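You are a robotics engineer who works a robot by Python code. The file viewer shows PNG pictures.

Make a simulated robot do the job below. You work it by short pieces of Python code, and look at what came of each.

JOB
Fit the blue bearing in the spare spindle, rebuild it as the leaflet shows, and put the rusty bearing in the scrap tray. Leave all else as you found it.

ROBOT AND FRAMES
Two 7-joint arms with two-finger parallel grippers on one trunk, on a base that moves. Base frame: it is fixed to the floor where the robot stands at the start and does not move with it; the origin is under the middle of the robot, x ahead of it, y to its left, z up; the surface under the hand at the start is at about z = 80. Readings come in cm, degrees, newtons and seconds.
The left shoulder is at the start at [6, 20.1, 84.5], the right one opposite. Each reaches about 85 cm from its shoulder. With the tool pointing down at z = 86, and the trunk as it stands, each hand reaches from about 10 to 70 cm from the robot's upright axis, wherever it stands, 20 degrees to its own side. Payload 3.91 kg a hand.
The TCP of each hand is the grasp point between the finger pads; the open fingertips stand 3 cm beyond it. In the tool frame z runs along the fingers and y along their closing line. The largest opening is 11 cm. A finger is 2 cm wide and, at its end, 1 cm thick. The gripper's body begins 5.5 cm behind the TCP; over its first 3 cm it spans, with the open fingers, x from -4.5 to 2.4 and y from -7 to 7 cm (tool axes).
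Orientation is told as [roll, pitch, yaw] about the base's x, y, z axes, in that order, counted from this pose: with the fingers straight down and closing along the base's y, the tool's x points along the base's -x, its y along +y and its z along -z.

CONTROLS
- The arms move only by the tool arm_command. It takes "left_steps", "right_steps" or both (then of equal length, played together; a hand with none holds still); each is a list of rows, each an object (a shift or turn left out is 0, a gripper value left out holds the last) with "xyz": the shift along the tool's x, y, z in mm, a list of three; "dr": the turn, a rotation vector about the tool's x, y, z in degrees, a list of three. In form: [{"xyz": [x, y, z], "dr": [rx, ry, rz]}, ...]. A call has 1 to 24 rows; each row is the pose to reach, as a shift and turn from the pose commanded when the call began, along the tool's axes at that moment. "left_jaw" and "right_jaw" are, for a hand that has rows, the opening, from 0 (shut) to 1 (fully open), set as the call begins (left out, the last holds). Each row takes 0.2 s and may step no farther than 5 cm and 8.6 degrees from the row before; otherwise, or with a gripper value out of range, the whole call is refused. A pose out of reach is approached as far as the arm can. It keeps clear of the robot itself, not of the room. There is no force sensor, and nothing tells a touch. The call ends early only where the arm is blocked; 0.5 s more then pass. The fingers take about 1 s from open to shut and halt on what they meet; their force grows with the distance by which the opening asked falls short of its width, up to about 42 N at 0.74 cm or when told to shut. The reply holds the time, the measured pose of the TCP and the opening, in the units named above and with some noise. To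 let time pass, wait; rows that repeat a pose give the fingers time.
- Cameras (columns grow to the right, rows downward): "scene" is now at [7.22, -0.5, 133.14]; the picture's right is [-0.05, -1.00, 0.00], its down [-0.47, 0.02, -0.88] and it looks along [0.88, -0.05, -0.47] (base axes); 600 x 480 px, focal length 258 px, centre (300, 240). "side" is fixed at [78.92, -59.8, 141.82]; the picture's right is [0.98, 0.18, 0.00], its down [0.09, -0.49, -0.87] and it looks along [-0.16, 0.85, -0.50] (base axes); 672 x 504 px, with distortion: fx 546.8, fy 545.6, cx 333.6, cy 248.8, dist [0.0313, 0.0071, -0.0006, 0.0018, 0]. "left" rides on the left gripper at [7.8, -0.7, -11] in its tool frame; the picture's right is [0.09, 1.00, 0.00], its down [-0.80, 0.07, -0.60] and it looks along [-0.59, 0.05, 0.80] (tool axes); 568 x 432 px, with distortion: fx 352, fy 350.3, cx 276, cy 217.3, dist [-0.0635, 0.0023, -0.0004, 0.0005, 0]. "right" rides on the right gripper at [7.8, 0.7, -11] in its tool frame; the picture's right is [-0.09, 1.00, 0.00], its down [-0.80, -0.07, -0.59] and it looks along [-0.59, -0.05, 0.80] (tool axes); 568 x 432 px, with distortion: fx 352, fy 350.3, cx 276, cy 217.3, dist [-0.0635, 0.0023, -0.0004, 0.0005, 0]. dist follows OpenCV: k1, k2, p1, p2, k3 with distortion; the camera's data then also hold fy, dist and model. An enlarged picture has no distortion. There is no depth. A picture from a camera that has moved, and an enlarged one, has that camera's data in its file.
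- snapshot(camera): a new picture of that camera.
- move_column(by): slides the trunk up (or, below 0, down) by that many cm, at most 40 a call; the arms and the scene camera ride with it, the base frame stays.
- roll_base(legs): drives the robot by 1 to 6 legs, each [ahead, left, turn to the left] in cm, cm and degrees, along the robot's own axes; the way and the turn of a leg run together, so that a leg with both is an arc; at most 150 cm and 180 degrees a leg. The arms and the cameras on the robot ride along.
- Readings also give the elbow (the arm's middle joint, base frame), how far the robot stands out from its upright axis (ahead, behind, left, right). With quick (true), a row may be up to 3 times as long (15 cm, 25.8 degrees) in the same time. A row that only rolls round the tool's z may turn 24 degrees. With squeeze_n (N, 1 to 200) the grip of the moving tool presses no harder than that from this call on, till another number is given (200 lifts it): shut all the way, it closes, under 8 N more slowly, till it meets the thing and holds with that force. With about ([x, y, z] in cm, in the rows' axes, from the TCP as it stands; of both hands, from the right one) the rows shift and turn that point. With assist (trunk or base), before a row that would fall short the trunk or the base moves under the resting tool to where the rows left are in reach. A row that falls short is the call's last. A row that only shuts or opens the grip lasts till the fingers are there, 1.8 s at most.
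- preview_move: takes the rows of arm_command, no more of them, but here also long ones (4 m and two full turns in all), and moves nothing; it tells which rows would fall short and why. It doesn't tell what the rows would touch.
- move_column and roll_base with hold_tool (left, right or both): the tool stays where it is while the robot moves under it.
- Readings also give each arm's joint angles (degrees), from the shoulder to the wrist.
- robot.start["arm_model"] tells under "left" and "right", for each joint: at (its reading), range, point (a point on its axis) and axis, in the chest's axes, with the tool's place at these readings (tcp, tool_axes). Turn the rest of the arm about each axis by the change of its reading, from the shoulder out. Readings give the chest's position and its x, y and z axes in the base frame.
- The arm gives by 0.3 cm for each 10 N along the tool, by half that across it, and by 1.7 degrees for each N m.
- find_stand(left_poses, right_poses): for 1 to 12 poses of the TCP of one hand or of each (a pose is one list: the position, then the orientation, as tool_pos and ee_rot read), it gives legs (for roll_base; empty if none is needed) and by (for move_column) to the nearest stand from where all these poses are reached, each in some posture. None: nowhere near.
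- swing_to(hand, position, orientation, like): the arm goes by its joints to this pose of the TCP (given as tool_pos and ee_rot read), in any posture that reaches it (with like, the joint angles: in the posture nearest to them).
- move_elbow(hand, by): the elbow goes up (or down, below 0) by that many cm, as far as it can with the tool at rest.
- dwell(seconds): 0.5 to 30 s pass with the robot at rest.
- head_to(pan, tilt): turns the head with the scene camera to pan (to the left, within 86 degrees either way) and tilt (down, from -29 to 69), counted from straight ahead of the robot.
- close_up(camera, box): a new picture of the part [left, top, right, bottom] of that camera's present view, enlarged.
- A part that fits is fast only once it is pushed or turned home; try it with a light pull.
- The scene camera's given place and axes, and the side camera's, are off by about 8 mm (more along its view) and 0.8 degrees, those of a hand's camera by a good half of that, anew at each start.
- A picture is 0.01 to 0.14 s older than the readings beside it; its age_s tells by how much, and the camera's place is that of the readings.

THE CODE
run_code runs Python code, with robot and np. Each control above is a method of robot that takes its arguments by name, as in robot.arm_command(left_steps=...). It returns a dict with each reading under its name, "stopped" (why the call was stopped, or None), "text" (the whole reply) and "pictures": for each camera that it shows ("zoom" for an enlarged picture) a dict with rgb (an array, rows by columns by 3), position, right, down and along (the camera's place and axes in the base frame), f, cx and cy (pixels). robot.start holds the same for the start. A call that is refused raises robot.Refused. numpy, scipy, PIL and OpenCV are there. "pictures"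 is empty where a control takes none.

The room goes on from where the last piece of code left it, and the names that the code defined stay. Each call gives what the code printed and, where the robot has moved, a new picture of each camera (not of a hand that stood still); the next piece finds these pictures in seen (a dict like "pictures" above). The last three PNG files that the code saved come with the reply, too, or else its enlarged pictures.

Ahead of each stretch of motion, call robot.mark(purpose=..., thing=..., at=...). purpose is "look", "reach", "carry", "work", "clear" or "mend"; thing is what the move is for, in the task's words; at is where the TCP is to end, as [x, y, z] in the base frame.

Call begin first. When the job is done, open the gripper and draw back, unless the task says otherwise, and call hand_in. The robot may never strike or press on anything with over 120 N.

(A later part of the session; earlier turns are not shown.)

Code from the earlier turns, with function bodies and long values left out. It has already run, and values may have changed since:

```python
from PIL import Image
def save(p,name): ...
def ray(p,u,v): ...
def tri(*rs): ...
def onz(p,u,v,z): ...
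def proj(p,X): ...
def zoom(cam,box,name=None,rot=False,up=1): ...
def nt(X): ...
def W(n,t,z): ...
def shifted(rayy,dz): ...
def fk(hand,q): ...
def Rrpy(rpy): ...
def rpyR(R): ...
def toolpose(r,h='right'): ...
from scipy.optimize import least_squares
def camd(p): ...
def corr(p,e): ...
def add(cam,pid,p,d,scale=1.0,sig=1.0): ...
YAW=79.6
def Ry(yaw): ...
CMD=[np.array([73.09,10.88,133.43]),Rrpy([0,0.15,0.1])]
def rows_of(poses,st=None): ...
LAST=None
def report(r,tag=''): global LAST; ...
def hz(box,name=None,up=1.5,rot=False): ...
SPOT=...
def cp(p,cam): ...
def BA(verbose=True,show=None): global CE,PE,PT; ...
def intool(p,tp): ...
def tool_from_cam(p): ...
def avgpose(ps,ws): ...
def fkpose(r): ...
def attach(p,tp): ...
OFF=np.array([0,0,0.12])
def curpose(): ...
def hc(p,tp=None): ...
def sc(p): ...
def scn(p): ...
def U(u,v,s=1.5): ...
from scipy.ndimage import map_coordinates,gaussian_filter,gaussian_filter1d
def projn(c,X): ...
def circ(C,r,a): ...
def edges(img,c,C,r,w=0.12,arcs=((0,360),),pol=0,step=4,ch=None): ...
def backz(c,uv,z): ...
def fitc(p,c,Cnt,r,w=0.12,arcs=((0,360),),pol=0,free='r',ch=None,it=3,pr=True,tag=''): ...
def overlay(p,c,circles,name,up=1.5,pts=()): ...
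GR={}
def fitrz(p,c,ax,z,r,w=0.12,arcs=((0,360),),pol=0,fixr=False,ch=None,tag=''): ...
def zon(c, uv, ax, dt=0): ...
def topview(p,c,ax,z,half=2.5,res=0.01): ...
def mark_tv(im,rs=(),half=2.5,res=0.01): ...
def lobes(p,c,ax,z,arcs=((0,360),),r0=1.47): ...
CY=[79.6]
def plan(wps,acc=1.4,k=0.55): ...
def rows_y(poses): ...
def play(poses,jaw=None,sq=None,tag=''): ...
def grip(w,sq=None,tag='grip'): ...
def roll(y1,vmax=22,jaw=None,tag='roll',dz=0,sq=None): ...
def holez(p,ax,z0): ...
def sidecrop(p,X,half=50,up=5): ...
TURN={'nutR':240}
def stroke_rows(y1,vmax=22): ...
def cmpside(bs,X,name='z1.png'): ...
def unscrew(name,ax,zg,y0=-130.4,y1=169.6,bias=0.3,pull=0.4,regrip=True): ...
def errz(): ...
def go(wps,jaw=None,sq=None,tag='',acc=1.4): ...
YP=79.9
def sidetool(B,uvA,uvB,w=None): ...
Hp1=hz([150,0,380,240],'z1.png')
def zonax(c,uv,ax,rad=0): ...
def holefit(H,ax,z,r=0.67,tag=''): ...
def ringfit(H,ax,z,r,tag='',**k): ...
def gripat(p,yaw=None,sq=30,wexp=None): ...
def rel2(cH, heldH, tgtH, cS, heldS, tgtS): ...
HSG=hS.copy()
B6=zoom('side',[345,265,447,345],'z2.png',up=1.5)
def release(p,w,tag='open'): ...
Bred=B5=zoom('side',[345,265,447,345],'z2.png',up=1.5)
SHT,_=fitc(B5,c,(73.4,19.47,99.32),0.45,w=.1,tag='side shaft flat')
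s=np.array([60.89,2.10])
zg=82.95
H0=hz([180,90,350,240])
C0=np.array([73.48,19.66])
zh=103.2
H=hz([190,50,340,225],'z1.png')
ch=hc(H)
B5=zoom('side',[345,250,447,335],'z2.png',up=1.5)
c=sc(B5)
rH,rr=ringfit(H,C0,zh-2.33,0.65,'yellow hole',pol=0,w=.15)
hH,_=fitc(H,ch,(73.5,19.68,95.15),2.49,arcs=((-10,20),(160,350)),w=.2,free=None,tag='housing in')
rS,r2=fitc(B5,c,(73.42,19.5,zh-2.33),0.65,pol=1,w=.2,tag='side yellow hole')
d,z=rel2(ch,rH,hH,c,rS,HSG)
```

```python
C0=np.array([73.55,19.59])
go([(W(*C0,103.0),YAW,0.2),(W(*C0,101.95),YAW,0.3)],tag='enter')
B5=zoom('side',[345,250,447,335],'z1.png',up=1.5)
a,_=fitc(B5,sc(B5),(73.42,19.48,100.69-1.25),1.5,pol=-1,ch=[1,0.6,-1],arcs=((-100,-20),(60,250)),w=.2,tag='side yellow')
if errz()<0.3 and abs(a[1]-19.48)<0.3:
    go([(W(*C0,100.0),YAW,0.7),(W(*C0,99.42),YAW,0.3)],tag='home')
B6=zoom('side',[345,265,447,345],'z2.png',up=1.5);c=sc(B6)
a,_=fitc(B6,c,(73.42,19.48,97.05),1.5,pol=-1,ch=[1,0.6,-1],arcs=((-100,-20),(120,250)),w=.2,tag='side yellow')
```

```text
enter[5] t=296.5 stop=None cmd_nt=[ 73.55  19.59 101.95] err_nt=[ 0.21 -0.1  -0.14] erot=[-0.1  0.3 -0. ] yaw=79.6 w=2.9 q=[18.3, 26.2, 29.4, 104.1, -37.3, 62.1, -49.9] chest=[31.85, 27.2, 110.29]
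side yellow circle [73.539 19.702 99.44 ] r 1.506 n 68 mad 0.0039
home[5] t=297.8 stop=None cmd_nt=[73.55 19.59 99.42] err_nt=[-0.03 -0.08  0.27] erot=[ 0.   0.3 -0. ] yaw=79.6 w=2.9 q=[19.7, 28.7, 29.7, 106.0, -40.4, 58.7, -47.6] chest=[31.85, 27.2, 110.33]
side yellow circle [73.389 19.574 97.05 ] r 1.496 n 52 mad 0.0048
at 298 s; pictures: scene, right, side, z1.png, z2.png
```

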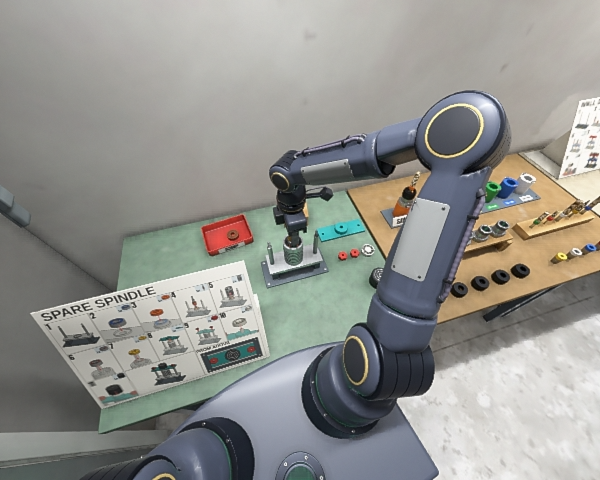

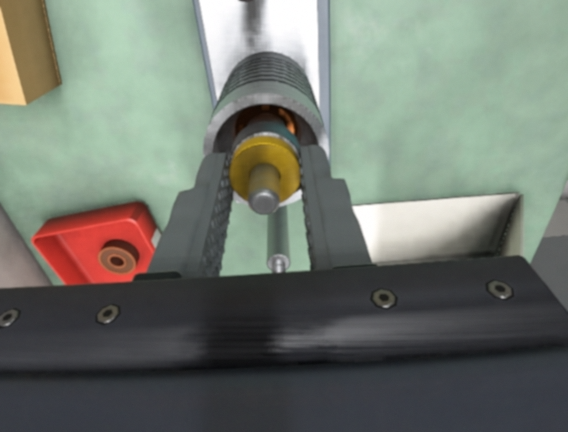

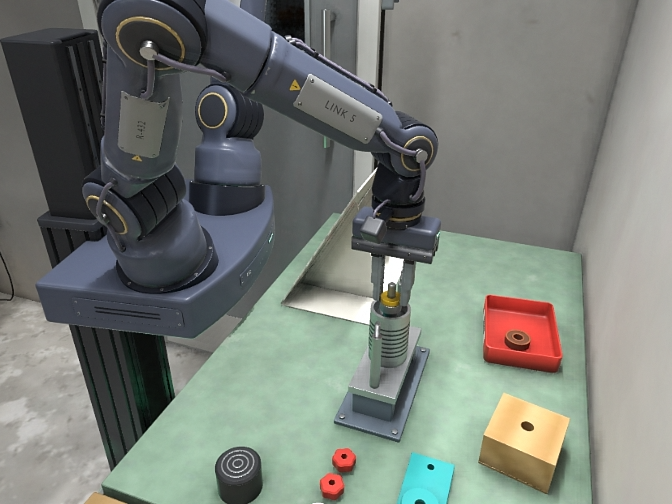

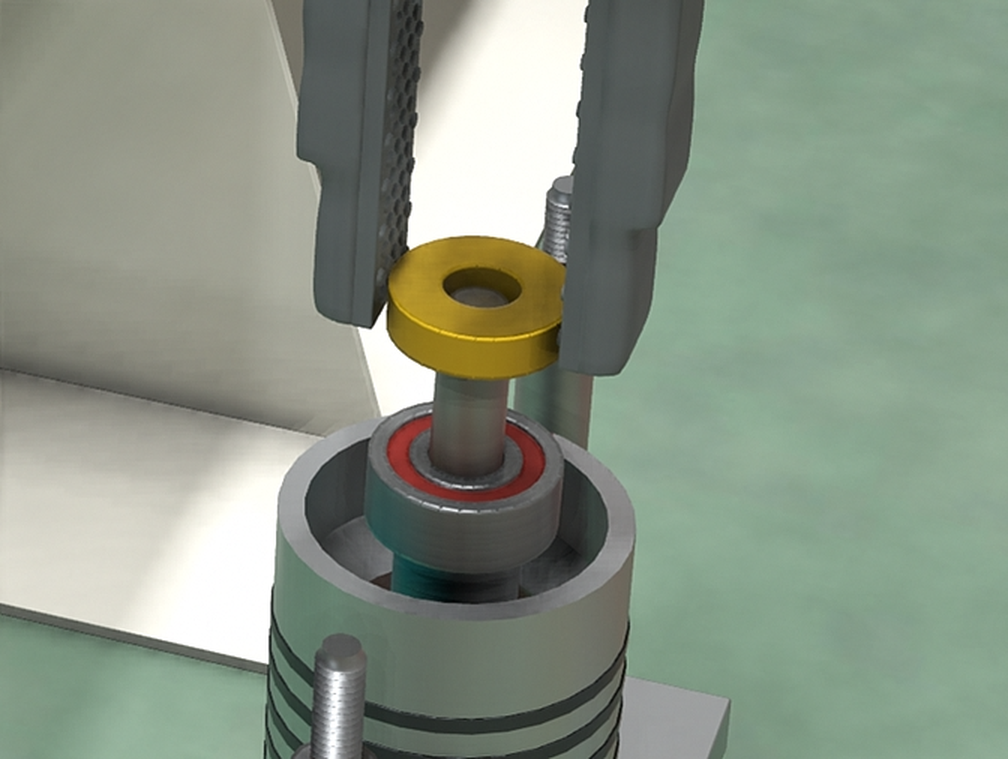

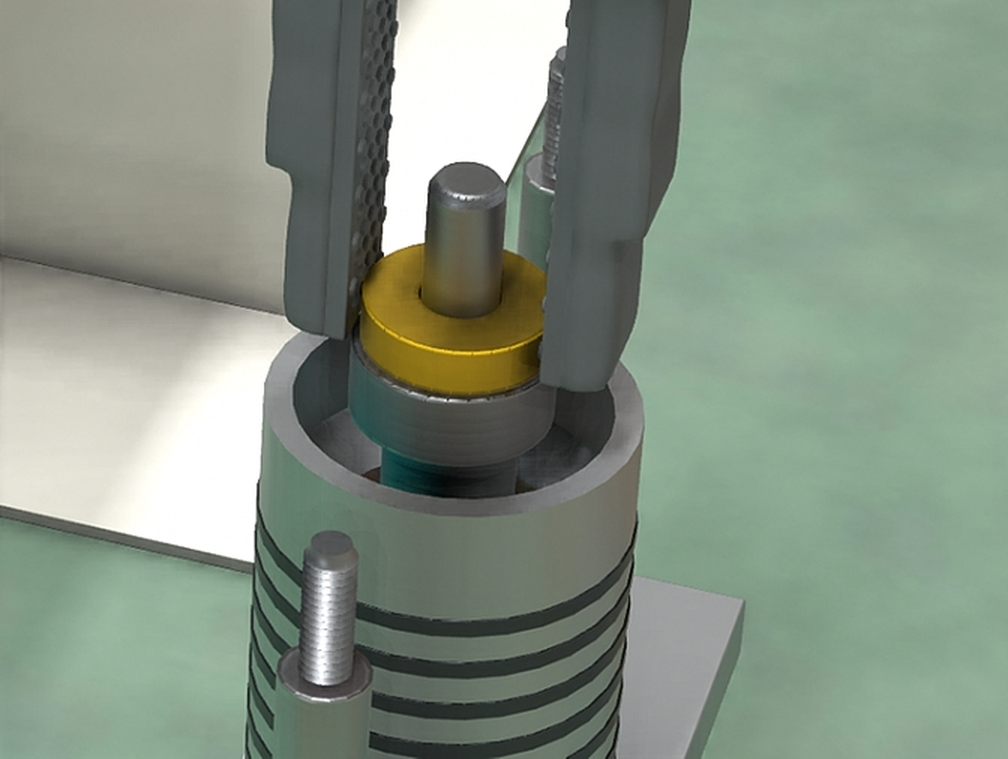

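```python
robot.mark(purpose='clear',thing='yellow spacer',at=list(W(*C0,104)))
release(W(*C0,99.6),7.2)
s=np.array([83.5,-1.0]);zg=83.05
robot.mark(purpose='reach',thing='teal top plate',at=list(W(*s,zg)))
go([(W(*C0,105),YAW,3.0,2.2),(W(*s,104),YP,4.5,8),(W(*s,zg+1),YP,3.8,0),(W(*s,zg),YP,0.7)],tag='at plate')
Hp4=hz([150,0,380,240],'z1.png')
def platefit(H,ax,ztop,tp=None):
    ch=hc(H,tp)
    a,r=fitc(H,ch,(ax[0],ax[1],ztop+1.47),0.67,w=.2,pol=1,tag='plate hole')
    out=[]
    for sgn in(1,-1):
        pts_=[]
        for t_ in np.linspace(-6.2,-2.0,15):
            ns=np.linspace(-.35,.35,71);P=np.array([W(ax[0]+sgn*2.87+k,ax[1]+t_,ztop) for k in ns]);uv=projn(ch,P)
            if uv[:,1].min()<2: continue
            im=H['rgb'].astype(float);pr=map_coordinates(im[...,2]-im[...,0],[uv[:,1],uv[:,0]],order=1)
            g=gaussian_filter1d(pr,2,order=1)*-sgn;pts_.append((ax[1]+t_,ax[0]+sgn*2.87+ns[np.argmax(g)]))
        pts_=np.array(pts_);out.append(np.polyfit(pts_[:,0]-ax[1],pts_[:,1],1))
    out=np.array(out);print('edges n at mid',out[:,1],'width',out[0,1]-out[1,1],'mid',out[:,1].mean(),'yaw',-np.degrees(out[:,0]))
    return a
platefit(Hp4,s,80.9)
print('earlier, held');platefit(Hp1,(73.33,19.70),96.14+6.2,(W(73.33,19.70,104.5)+OFF,Ry(YP)))
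```

```text
open[3] t=299.0 stop=None cmd_nt=[73.55 19.59 99.6 ] err_nt=[-0.13 -0.07  0.01] erot=[-0.2 -0.1  0. ] yaw=79.6 w=7.21 q=[19.6, 28.4, 29.6, 106.1, -40.5, 58.7, -47.5] chest=[31.85, 27.2, 110.33]
at plate[16] t=302.8 stop=None cmd_nt=[83.5  -1.   83.05] err_nt=[ 0.18 -0.11  0.07] erot=[-0.   0.1 -0.2] yaw=79.7 w=7.21 q=[40.2, 52.2, 18.9, 78.7, -44.7, 49.2, -79.5] chest=[31.92, 27.17, 110.42]
plate hole circle [83.47  -0.935 82.37 ] r 0.566 n 90 mad 0.0202
edges n at mid [86.421 80.562] width 5.858226190476174 mid 83.49151785714287 yaw [0.457 0.423]
earlier, held
plate hole circle [ 73.371  19.623 103.81 ] r 0.594 n 73 mad 0.0158
edges n at mid [76.247 70.432] width 5.8152738095238306 mid 73.33956547619047 yaw [0.402 0.15 ]
at 303 s; pictures: scene, right, side, z1.png
```

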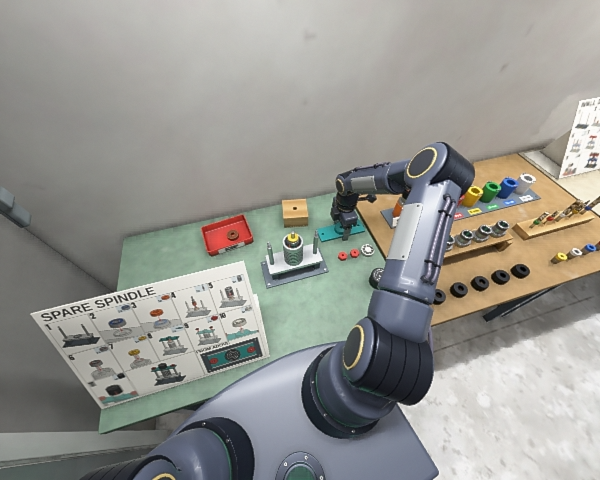

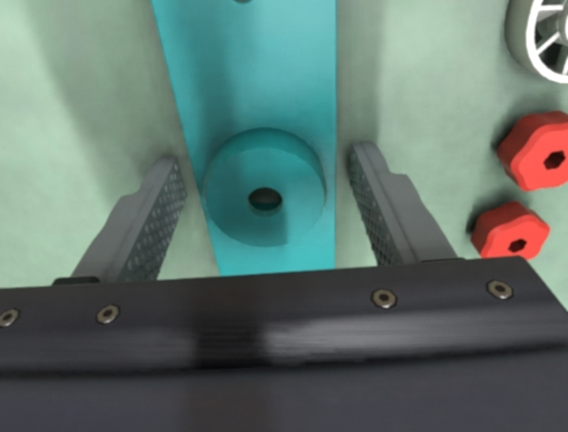

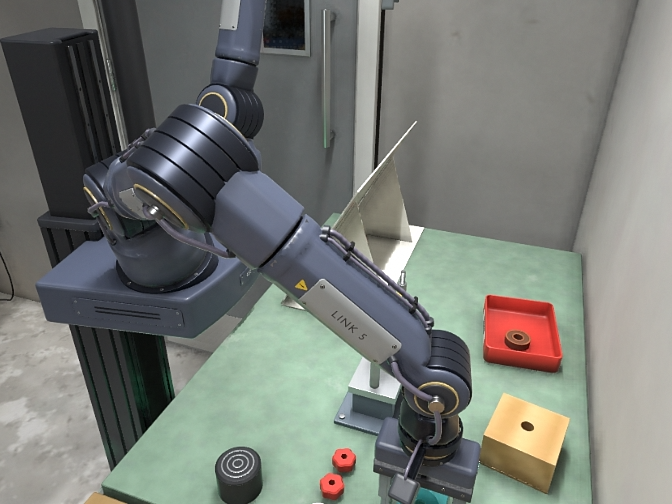

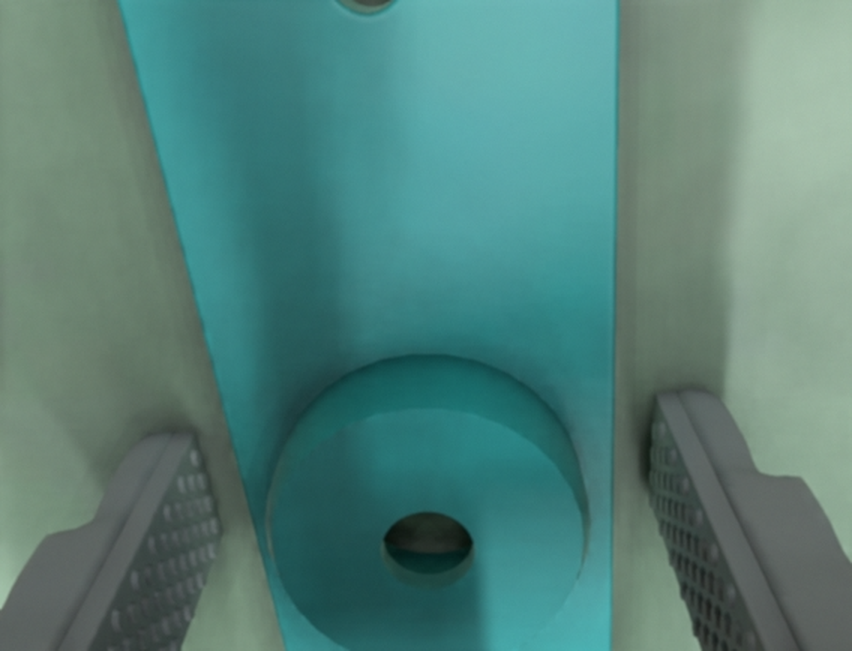

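```python
grip(0,sq=38)
assert 5.5<LAST['right_grip_width']<6.0
C0=np.array([73.45,19.58]);zh=101.3
robot.mark(purpose='carry',thing='teal top plate',at=list(W(*C0,98.3)))
go([(W(*s,105),YP,3.8,7),(W(*C0,106),YP,4.0,1.5),(W(*C0,zh),YP,1.0)],tag='over studs',acc=1.1)
H=hz([150,0,380,240],'z1.png')
B5=zoom('side',[340,245,447,350],'z2.png',up=1.5)
S5=zoom('scene',[255,210,335,275],'z3.png',up=1.5)
```

```text
grip[1] t=303.8 stop=None cmd_nt=[83.5  -1.   83.05] err_nt=[ 0.16 -0.11  0.1 ] erot=[-0.   0.1  0.3] yaw=80.2 w=5.76 q=[40.2, 52.2, 19.0, 78.6, -44.7, 49.4, -80.0] chest=[31.92, 27.17, 110.42]
over studs[18] t=307.9 stop=None cmd_nt=[ 73.45  19.58 101.3 ] err_nt=[-0.1  -0.1   0.14] erot=[-0.   0.1  0.3] yaw=80.2 w=5.76 q=[19.2, 26.6, 30.2, 105.0, -38.3, 61.2, -49.6] chest=[31.86, 27.22, 110.36]
at 308 s; pictures: scene, right, side, z1.png, z2.png, z3.png
```

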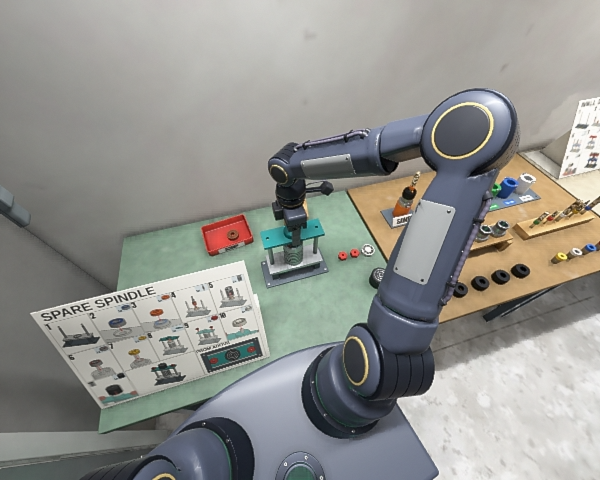

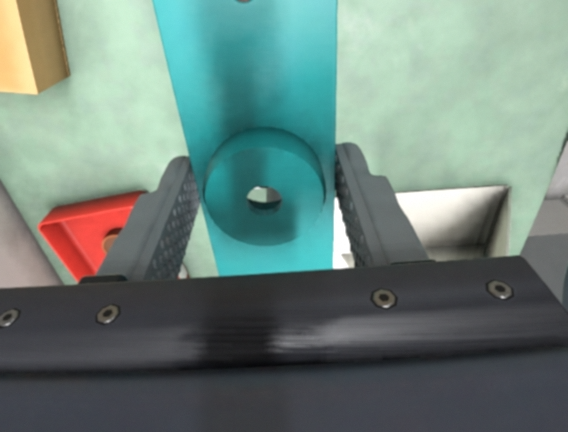

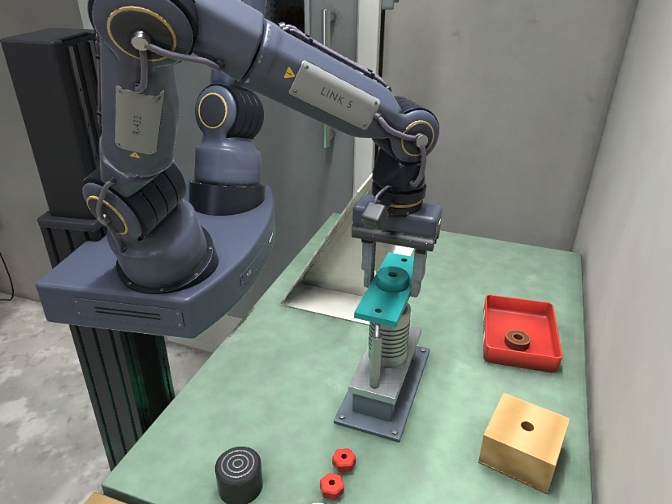

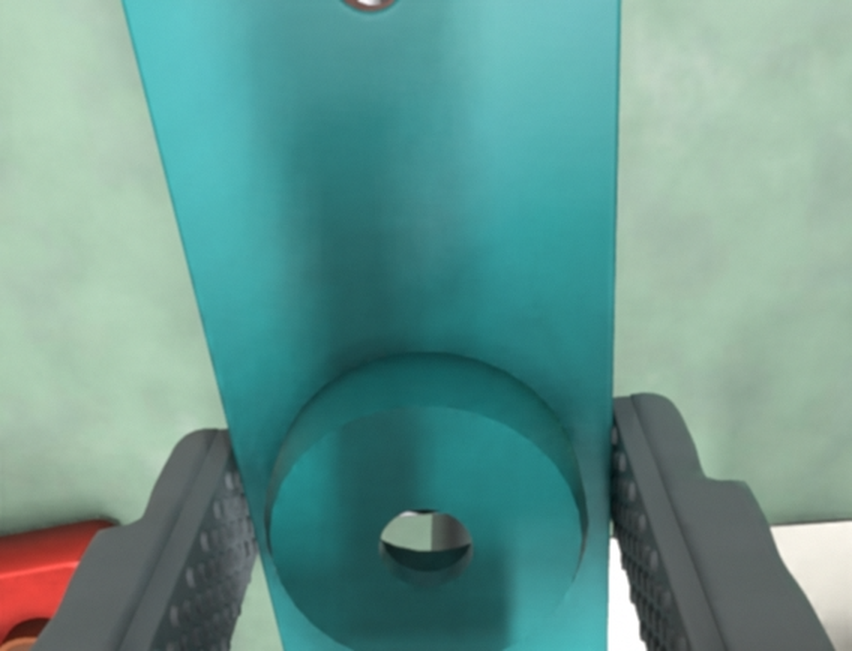

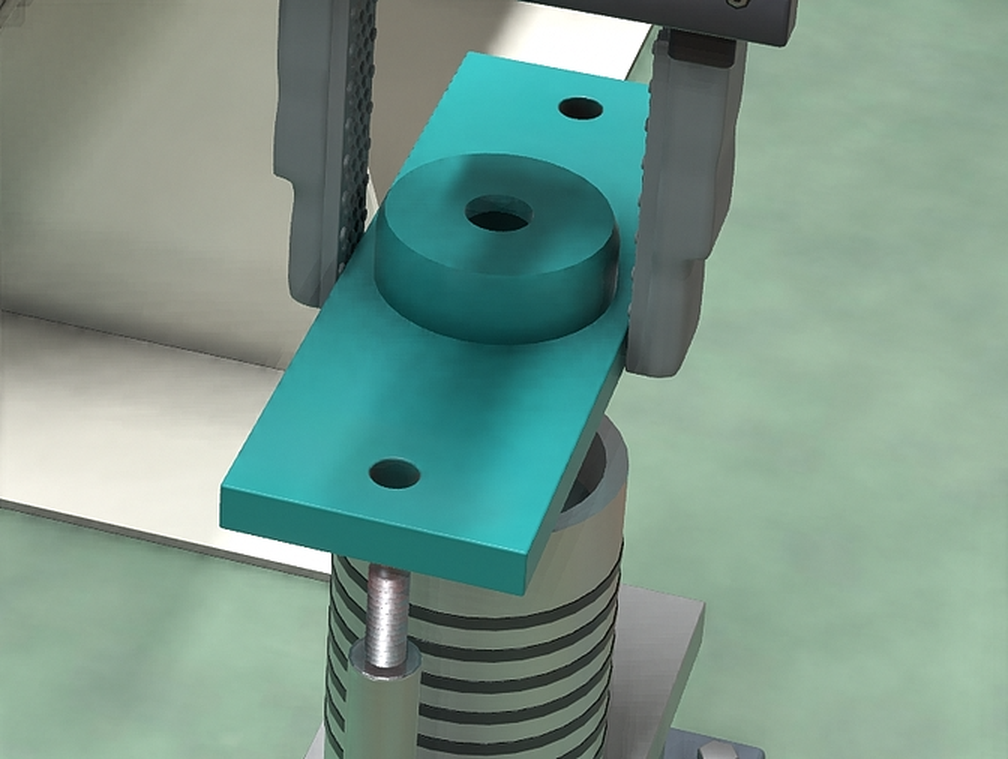

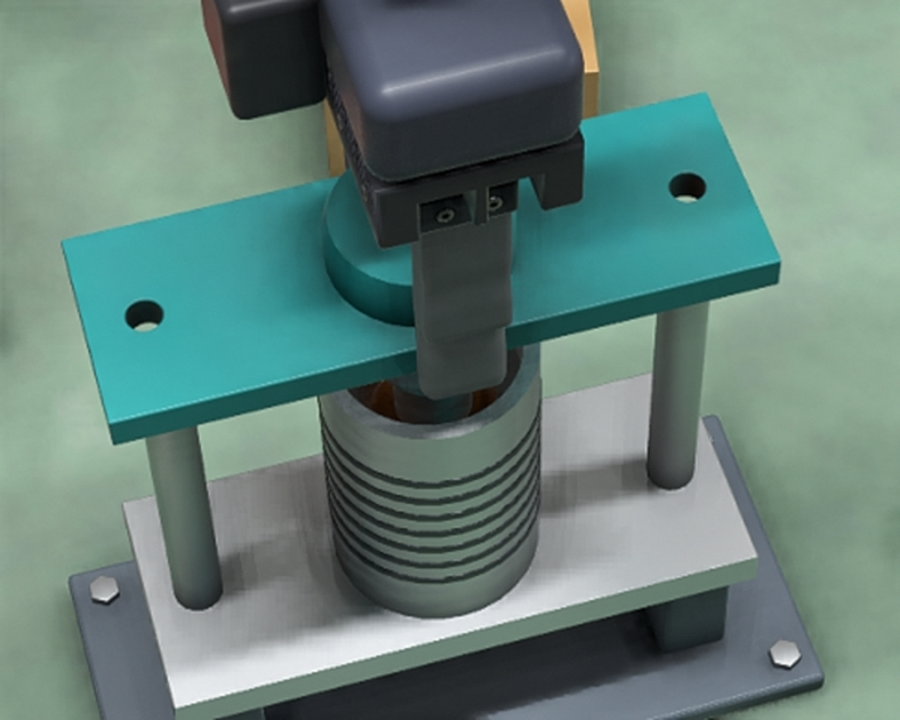

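```python
def fixcam(c,pairs):
    # small rotation so that known points land on their pixels
    def res(x): 
        q=corr(c,np.array([0,0,0,x[0],x[1],0]));return np.concatenate([projn(q,X)[0]-uv for X,uv in pairs])
    s_=least_squares(res,[0,0]);print('fix',s_.x,s_.fun.round(1));return corr(c,np.array([0,0,0,*s_.x,0]))
cS=sc(B5)
cN=fixcam(scn(S5),[(PT['boltFR'],np.array(U(785,654))),(PT['boltBL'],np.array(U(104,589))),(PT['greyFR'],np.array(U(758,556))),(PT['greyFL'],np.array(U(174,709)))])
def cen(p,c,ax,z,r,**k):
    a,_=fitc(p,c,(ax[0],ax[1],z),r,pr=False,**k);X=W(*a);d=X-c['position'];return (c['position'],d/np.linalg.norm(d))
for nm,ax,key in(('R',(73.43,12.46),'nutR'),('L',(73.33,26.43),'nutL')):
    X,e=tri(cen(B5,cS,ax,99.2,.475,w=.2,pol=1),cen(S5,cN,ax,99.2,.475,w=.2,pol=1));print(nm,nt(X),np.round(e,3),'minus stud',(nt(X)-nt(PT[key]))[:2])
for k,a,b in(('tealFR',(221,484),(779,261)),('tealBR',(527,555),(707,93)),('tealFL',(468,52),(112,423))):
    X,e=tri(ray(cS,*U(*a)),ray(cN,*U(*b)));print(k,nt(X)-nt(PT[k]),np.round(e,3))
for ax in((73.46,12.46),(73.39,26.43)): fitc(Bred,sc(Bred),(*ax,97.46),0.3,w=.1,tag='stud top')
Ht=hz([220,0,270,38],'z1.png')
```

```text
fix [0.002 0.068] [-0.5  0.1 -0.1 -0.6  0.4  0.9  0.2 -0.3]
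R [73.422 12.623 99.292] [0.026 0.026] minus stud [-0.035  0.158]
L [73.373 26.597 99.172] [0.034 0.034] minus stud [-0.018  0.176]
tealFR [-0.075  0.238  3.114] [0.022 0.022]
tealBR [-0.038  0.181  3.097] [0.002 0.002]
tealFL [-0.065  0.146  3.136] [0.028 0.028]
stud top circle [73.453 12.476 97.46 ] r 0.296 n 90 mad 0.0013
stud top circle [73.393 26.441 97.46 ] r 0.294 n 90 mad 0.0035
at 308 s; pictures: z1.png
```

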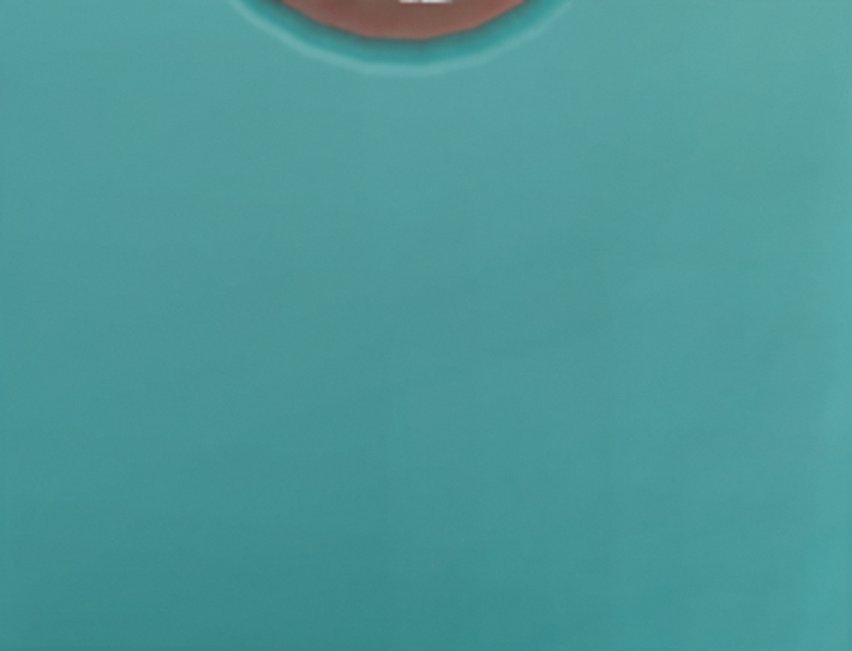

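```python
ch=hc(Ht)
print('hole top edge',nt(onz(ch,*U(408,62),99.25)),'hole bottom edge',nt(onz(ch,*U(408,39),98.32)),'stud flat edge',nt(onz(ch,*U(420,3),97.46)))
fitc(B5,cS,(73.43,12.6,99.25),.475,w=.2,pol=1,tag='side hole R');fitc(B5,cS,(73.37,26.6,99.25),.475,w=.2,pol=1,tag='side hole L')
```

```text
hole top edge [73.482 13.116 99.25 ] hole bottom edge [73.552 13.138 98.32 ] stud flat edge [73.586 13.129 97.46 ]
side hole R circle [73.392 12.652 99.25 ] r 0.462 n 90 mad 0.0039
side hole L circle [73.325 26.655 99.25 ] r 0.467 n 90 mad 0.0039
at 308 s; pictures: none, as the robot has not moved
```

```python
C0=np.array([73.46,19.47])
go([(W(*C0,101.05),YP,0.2),(W(*C0,99.8),YP,0.28)],tag='enter')
B5=zoom('side',[340,245,447,350],'z1.png',up=1.5)
if errz()<0.32:
    go([(W(*C0,98.75),YP,0.35)],tag='enter2')
    if errz()<0.32:
        go([(W(*C0,97.95),YP,0.3)],tag='home')
B6=zoom('side',[335,255,447,345],'z2.png',up=1.5)
```

```text
enter[6] t=309.3 stop=None cmd_nt=[73.46 19.47 99.8 ] err_nt=[-0.06  0.05  0.  ] erot=[-0.   0.2  0.2] yaw=80.1 w=5.76 q=[19.2, 28.2, 29.1, 106.0, -39.7, 58.9, -48.6] chest=[31.87, 27.21, 110.36]
enter2[4] t=310.4 stop=None cmd_nt=[73.46 19.47 98.75] err_nt=[ 0.14 -0.16  0.15] erot=[-0.   0.1  0.2] yaw=80.1 w=5.76 q=[19.3, 29.2, 28.5, 106.4, -40.7, 57.5, -48.2] chest=[31.87, 27.21, 110.36]
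home[3] t=311.2 stop=None cmd_nt=[73.46 19.47 97.95] err_nt=[-0.   -0.15  0.37] erot=[0.1 0.  0.3] yaw=80.2 w=5.76 q=[19.3, 29.8, 28.0, 106.8, -41.4, 56.6, -47.7] chest=[31.84, 27.21, 110.38]
at 311 s; pictures: scene, right, side, z1.png, z2.png
```

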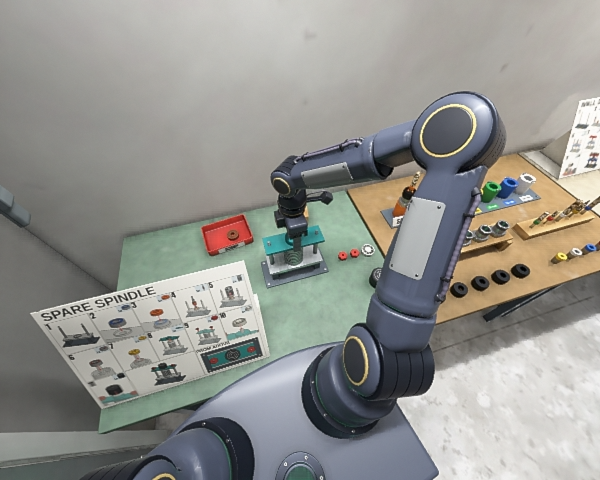

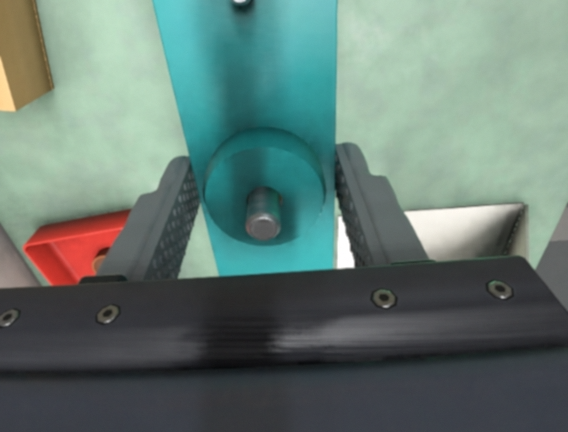

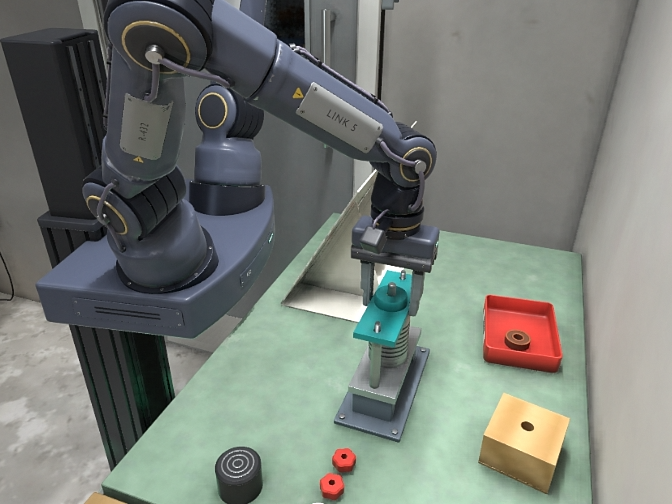

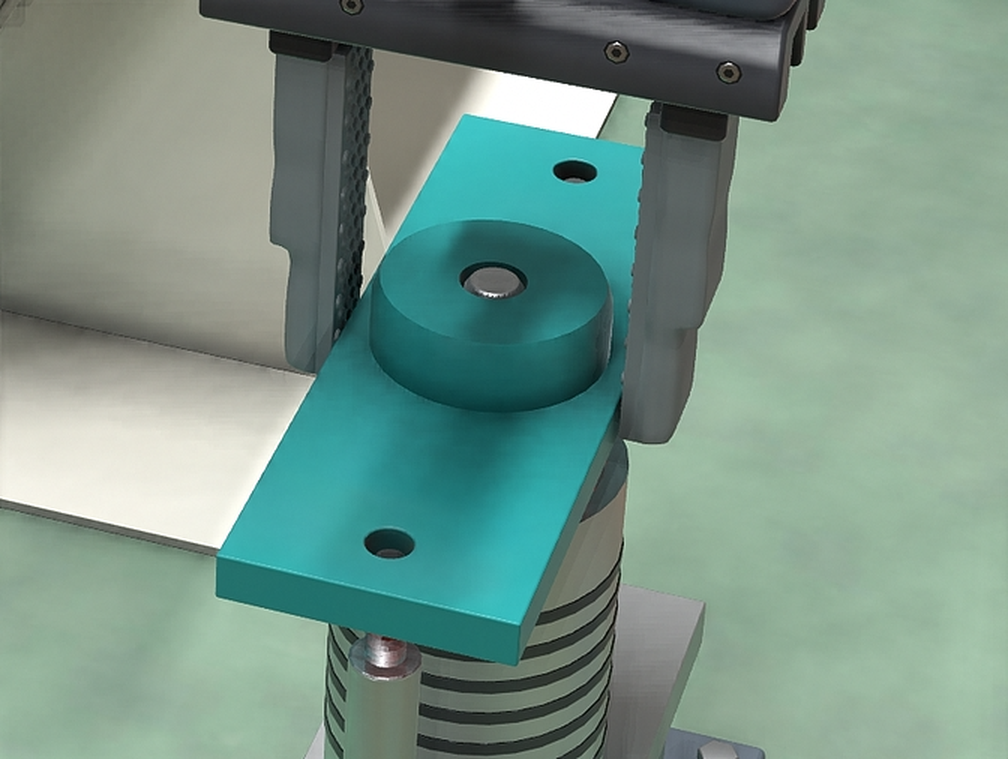

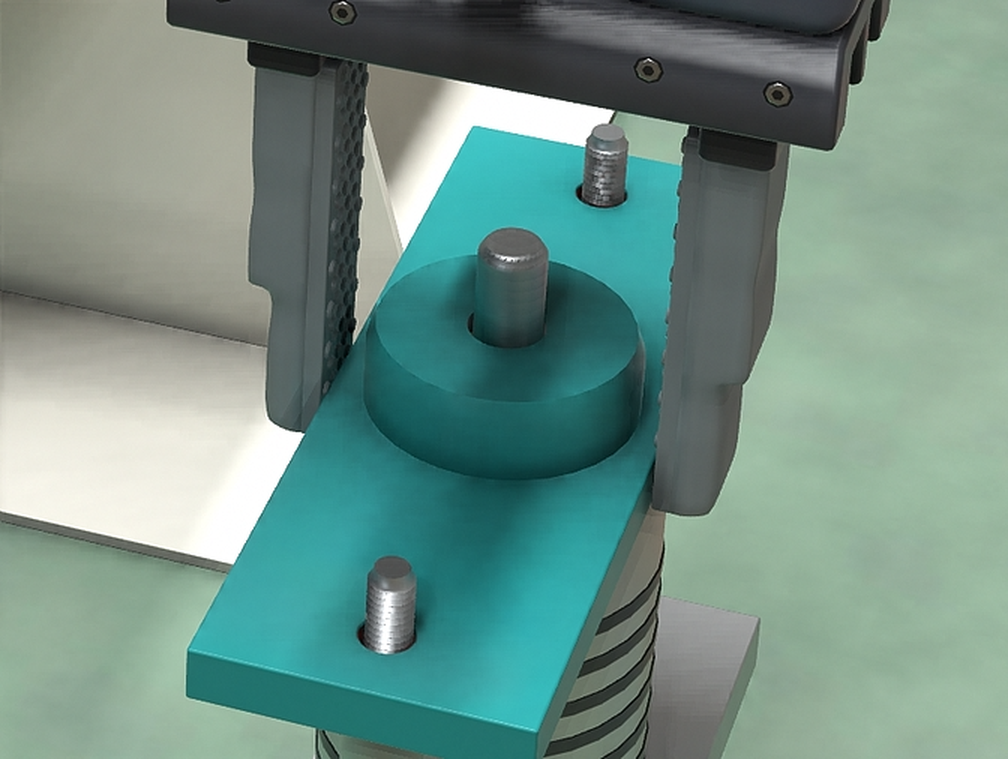

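```python
robot.mark(purpose='clear',thing='teal top plate',at=list(W(*C0,104)))
release(W(*C0,98.2),6.8)
s=np.array([72.49,2.94]);zg=83.38;y=76.5
robot.mark(purpose='reach',thing='left red nut',at=list(W(*s,zg)))
go([(W(*C0,105),YP,3.0,2.2),(W(*s,104.5),y,4.5,5),(W(*s,zg+1),y,3.8,0),(W(*s,zg),y,0.7)],tag='at nutL')
H=hz([190,90,340,225],'z1.png');x=lobes(H,hc(H),s,81.67)
Bpl=zoom('side',[335,255,447,345],'z2.png',up=1.5)
```

```text
open[3] t=312.3 stop=None cmd_nt=[73.46 19.47 98.2 ] err_nt=[-0.01 -0.17  0.17] erot=[0.1 0.1 0.3] yaw=80.2 w=6.83 q=[19.3, 29.7, 28.1, 106.7, -41.2, 56.7, -47.8] chest=[31.85, 27.22, 110.36]
at nutL[15] t=315.7 stop=None cmd_nt=[72.49  2.94 83.38] err_nt=[ 0.11 -0.31  0.23] erot=[-0.02 -0.3   0.2 ] yaw=76.7 w=6.83 q=[39.5, 40.1, 13.7, 107.2, -51.7, 33.8, -62.3] chest=[31.86, 27.18, 110.41]
nut centre [72.366  2.808] r [ 1.475 -0.091] lobe angle (nt) 26.3 mad 0.013 120
at 316 s; pictures: scene, right, side, z1.png, z2.png
```

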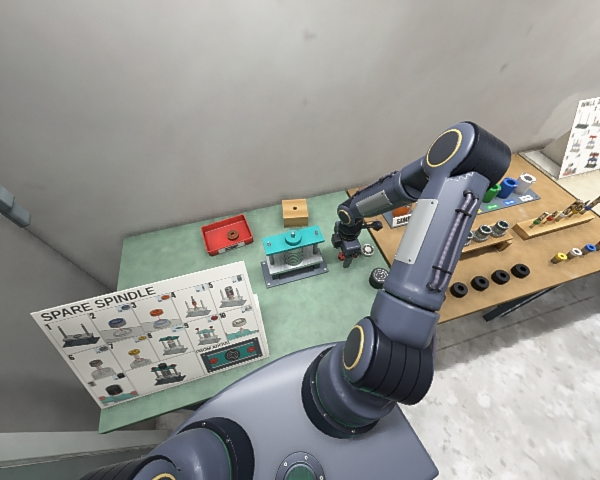

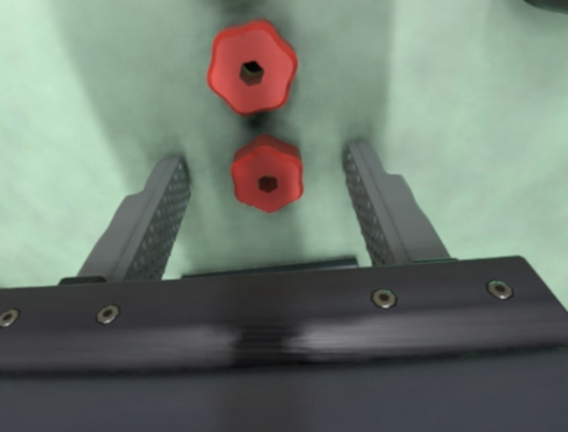

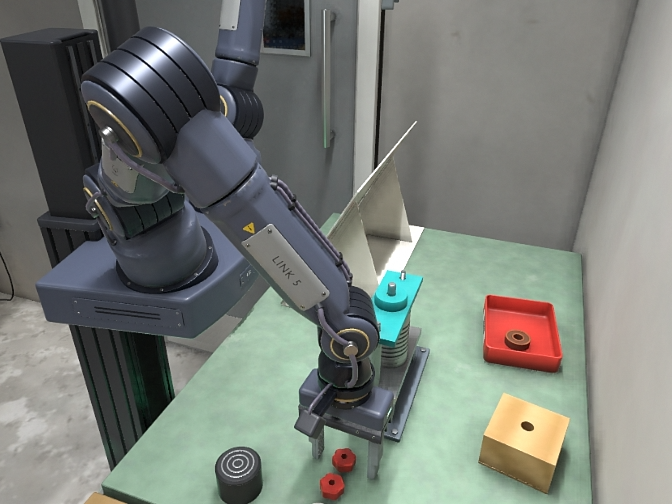

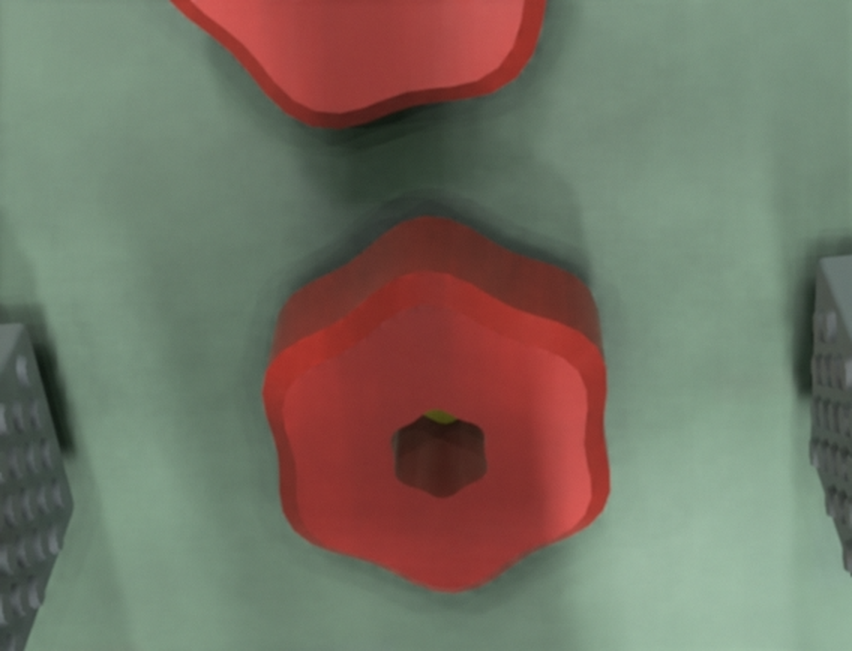

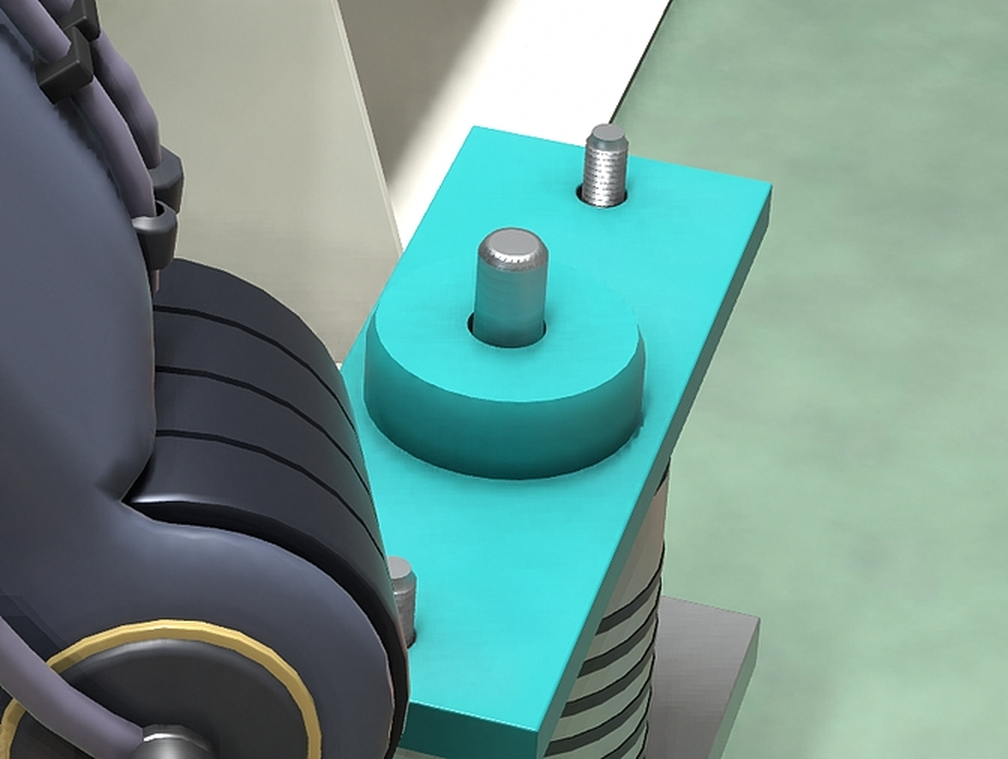

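```python
import inspect
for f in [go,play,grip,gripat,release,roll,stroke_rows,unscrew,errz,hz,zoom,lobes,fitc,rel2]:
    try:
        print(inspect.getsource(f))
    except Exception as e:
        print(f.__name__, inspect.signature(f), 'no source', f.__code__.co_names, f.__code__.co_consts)
print(CMD, CY, nt(CMD), SPOT, GR)
H=hz([190,90,340,225],'h.png')
```

```text
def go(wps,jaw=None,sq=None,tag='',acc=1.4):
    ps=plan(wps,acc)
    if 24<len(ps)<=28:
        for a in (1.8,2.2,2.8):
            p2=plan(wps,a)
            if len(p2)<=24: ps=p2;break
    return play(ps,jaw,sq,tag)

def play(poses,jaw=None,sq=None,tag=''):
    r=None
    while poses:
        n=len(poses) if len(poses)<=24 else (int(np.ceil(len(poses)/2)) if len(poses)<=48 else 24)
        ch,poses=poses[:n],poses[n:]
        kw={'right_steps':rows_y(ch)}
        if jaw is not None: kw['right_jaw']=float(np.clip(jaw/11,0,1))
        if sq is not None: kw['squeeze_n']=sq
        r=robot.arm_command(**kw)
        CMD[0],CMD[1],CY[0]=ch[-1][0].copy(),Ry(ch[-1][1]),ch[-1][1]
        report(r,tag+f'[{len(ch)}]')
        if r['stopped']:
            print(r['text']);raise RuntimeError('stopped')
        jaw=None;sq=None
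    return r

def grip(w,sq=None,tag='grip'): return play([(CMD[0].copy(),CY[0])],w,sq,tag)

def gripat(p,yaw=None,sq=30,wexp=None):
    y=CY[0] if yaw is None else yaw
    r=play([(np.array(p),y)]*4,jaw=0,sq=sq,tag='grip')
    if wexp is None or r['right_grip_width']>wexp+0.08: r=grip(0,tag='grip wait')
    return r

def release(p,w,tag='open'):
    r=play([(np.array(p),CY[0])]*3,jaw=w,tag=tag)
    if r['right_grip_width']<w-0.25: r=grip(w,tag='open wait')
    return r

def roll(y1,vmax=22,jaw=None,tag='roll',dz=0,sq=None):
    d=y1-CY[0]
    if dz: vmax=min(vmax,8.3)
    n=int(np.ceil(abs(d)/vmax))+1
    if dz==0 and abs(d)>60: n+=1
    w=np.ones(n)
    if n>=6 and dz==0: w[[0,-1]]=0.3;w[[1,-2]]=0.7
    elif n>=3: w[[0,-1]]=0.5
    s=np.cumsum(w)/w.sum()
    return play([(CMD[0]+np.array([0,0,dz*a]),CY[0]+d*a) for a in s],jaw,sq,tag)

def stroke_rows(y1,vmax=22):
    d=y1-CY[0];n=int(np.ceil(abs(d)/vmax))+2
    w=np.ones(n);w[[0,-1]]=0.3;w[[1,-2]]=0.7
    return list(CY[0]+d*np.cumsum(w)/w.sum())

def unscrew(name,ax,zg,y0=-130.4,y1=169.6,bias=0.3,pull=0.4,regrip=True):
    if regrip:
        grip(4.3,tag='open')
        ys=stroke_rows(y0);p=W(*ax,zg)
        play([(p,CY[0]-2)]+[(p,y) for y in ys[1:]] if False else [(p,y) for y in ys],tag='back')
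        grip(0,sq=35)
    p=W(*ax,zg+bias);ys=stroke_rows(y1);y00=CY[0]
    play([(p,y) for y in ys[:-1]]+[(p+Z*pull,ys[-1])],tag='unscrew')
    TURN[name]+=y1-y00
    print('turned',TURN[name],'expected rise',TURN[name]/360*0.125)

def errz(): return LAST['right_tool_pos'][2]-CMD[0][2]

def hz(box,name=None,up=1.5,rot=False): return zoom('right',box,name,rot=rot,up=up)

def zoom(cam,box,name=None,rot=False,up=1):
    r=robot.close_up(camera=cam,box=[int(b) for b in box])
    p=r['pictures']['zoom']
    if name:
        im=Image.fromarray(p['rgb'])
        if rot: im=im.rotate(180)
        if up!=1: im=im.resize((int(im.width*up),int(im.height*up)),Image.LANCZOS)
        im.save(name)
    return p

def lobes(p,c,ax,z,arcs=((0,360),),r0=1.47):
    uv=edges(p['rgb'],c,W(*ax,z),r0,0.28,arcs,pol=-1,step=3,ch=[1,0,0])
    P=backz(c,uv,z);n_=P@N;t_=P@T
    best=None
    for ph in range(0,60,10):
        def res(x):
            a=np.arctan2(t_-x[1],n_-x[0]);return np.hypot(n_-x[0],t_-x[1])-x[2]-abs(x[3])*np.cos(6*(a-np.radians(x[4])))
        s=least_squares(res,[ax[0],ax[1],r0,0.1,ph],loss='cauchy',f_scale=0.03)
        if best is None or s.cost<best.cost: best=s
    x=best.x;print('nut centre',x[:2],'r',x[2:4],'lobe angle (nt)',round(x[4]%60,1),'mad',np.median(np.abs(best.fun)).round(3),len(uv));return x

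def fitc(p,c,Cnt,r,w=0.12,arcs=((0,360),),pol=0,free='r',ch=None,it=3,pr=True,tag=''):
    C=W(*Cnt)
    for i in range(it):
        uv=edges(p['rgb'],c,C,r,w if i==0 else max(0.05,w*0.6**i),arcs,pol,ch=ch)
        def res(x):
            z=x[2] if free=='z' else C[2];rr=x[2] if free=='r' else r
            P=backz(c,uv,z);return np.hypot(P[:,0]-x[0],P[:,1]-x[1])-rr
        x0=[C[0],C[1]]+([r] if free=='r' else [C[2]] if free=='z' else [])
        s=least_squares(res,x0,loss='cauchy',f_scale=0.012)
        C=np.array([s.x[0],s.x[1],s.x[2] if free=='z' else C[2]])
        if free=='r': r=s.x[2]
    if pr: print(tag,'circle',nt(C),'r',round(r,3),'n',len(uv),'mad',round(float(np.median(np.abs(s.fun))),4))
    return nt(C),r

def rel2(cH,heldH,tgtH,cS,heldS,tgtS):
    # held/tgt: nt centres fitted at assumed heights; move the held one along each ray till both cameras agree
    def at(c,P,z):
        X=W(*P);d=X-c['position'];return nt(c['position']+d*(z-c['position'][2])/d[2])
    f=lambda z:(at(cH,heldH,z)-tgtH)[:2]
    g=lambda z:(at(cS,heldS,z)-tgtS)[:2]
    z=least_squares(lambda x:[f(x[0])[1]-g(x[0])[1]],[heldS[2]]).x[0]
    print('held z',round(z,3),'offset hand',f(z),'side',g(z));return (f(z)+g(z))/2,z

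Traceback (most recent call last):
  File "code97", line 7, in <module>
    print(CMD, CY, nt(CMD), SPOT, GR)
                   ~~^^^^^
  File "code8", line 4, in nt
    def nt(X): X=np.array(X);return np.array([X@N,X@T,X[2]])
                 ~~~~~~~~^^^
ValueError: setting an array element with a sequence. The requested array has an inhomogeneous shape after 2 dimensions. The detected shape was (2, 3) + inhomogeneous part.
at 316 s; pictures: none, as the robot has not moved
```

```python
print(CY, nt(CMD[0]), SPOT, GR, TURN)
H=hz([190,90,340,225],'h.png')
Image.fromarray(robot.snapshot(camera='right')['pictures']['right']['rgb']).save('hr.png')
Image.fromarray(robot.snapshot(camera='side')['pictures']['side']['rgb']).save('s.png')
```

```text
[np.float64(76.5)] [72.49  2.94 83.38] {'cap': (61, -5), 'fan': (72.5, -6.5), 'nutR': (72.5, -1.5), 'nutL': (72.5, 2.9), 'plate': (83.5, -1), 'yellow': (61, 2), 'red': (61, 7.5), 'orange': (61, 13), 'housing': (61, 22.5)} {'cap': {'pick': array([73.47, 19.44, 99.9 ]), 'w': 5.73, 'park': array([61.  , -5.  , 83.83]), 'park_rest': 83.66}, 'fan': {'pick': array([ 73.42,  19.48, 101.1 ]), 'w': 4.31, 'park': array([72.5 , -6.5 , 82.95])}, 'nutR': {'pick': array([ 73.42,  12.58, 100.7 ]), 'bottom': -3.4, 'park': array([72.5 , -1.5 , 83.36])}, 'nutL': {'park': array([72.5 ,  2.9 , 83.33])}, 'plate': {'pick': array([73.33, 19.7 , 98.3 ]), 'w': 5.76, 'park': array([83.5 , -1.  , 83.06])}, 'yellow': {'pick': array([73.55, 19.59, 99.38]), 'w': 2.89, 'park': array([61.  ,  2.  , 83.03])}, 'red': {'pick': array([73.42, 19.56, 98.45]), 'w': 3.09, 'park': array([61.  ,  7.5 , 83.32])}, 'housing': {'pick': array([73.39, 19.5 , 95.4 ]), 'park': array([61.  , 22.5 , 89.22])}, 'shaft': {'pick': array([73.5 , 19.55, 95.8 ]), 'park': array([94.58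, 13.38, 92.85])}, 'orange': {'pick': array([73.42, 19.55, 90.62]), 'park': array([61. , 13. , 83.1])}} {'nutR': np.float64(1740.0), 'nutL': np.float64(1500.0)}
at 316 s; pictures: h.png, hr.png, s.png
```

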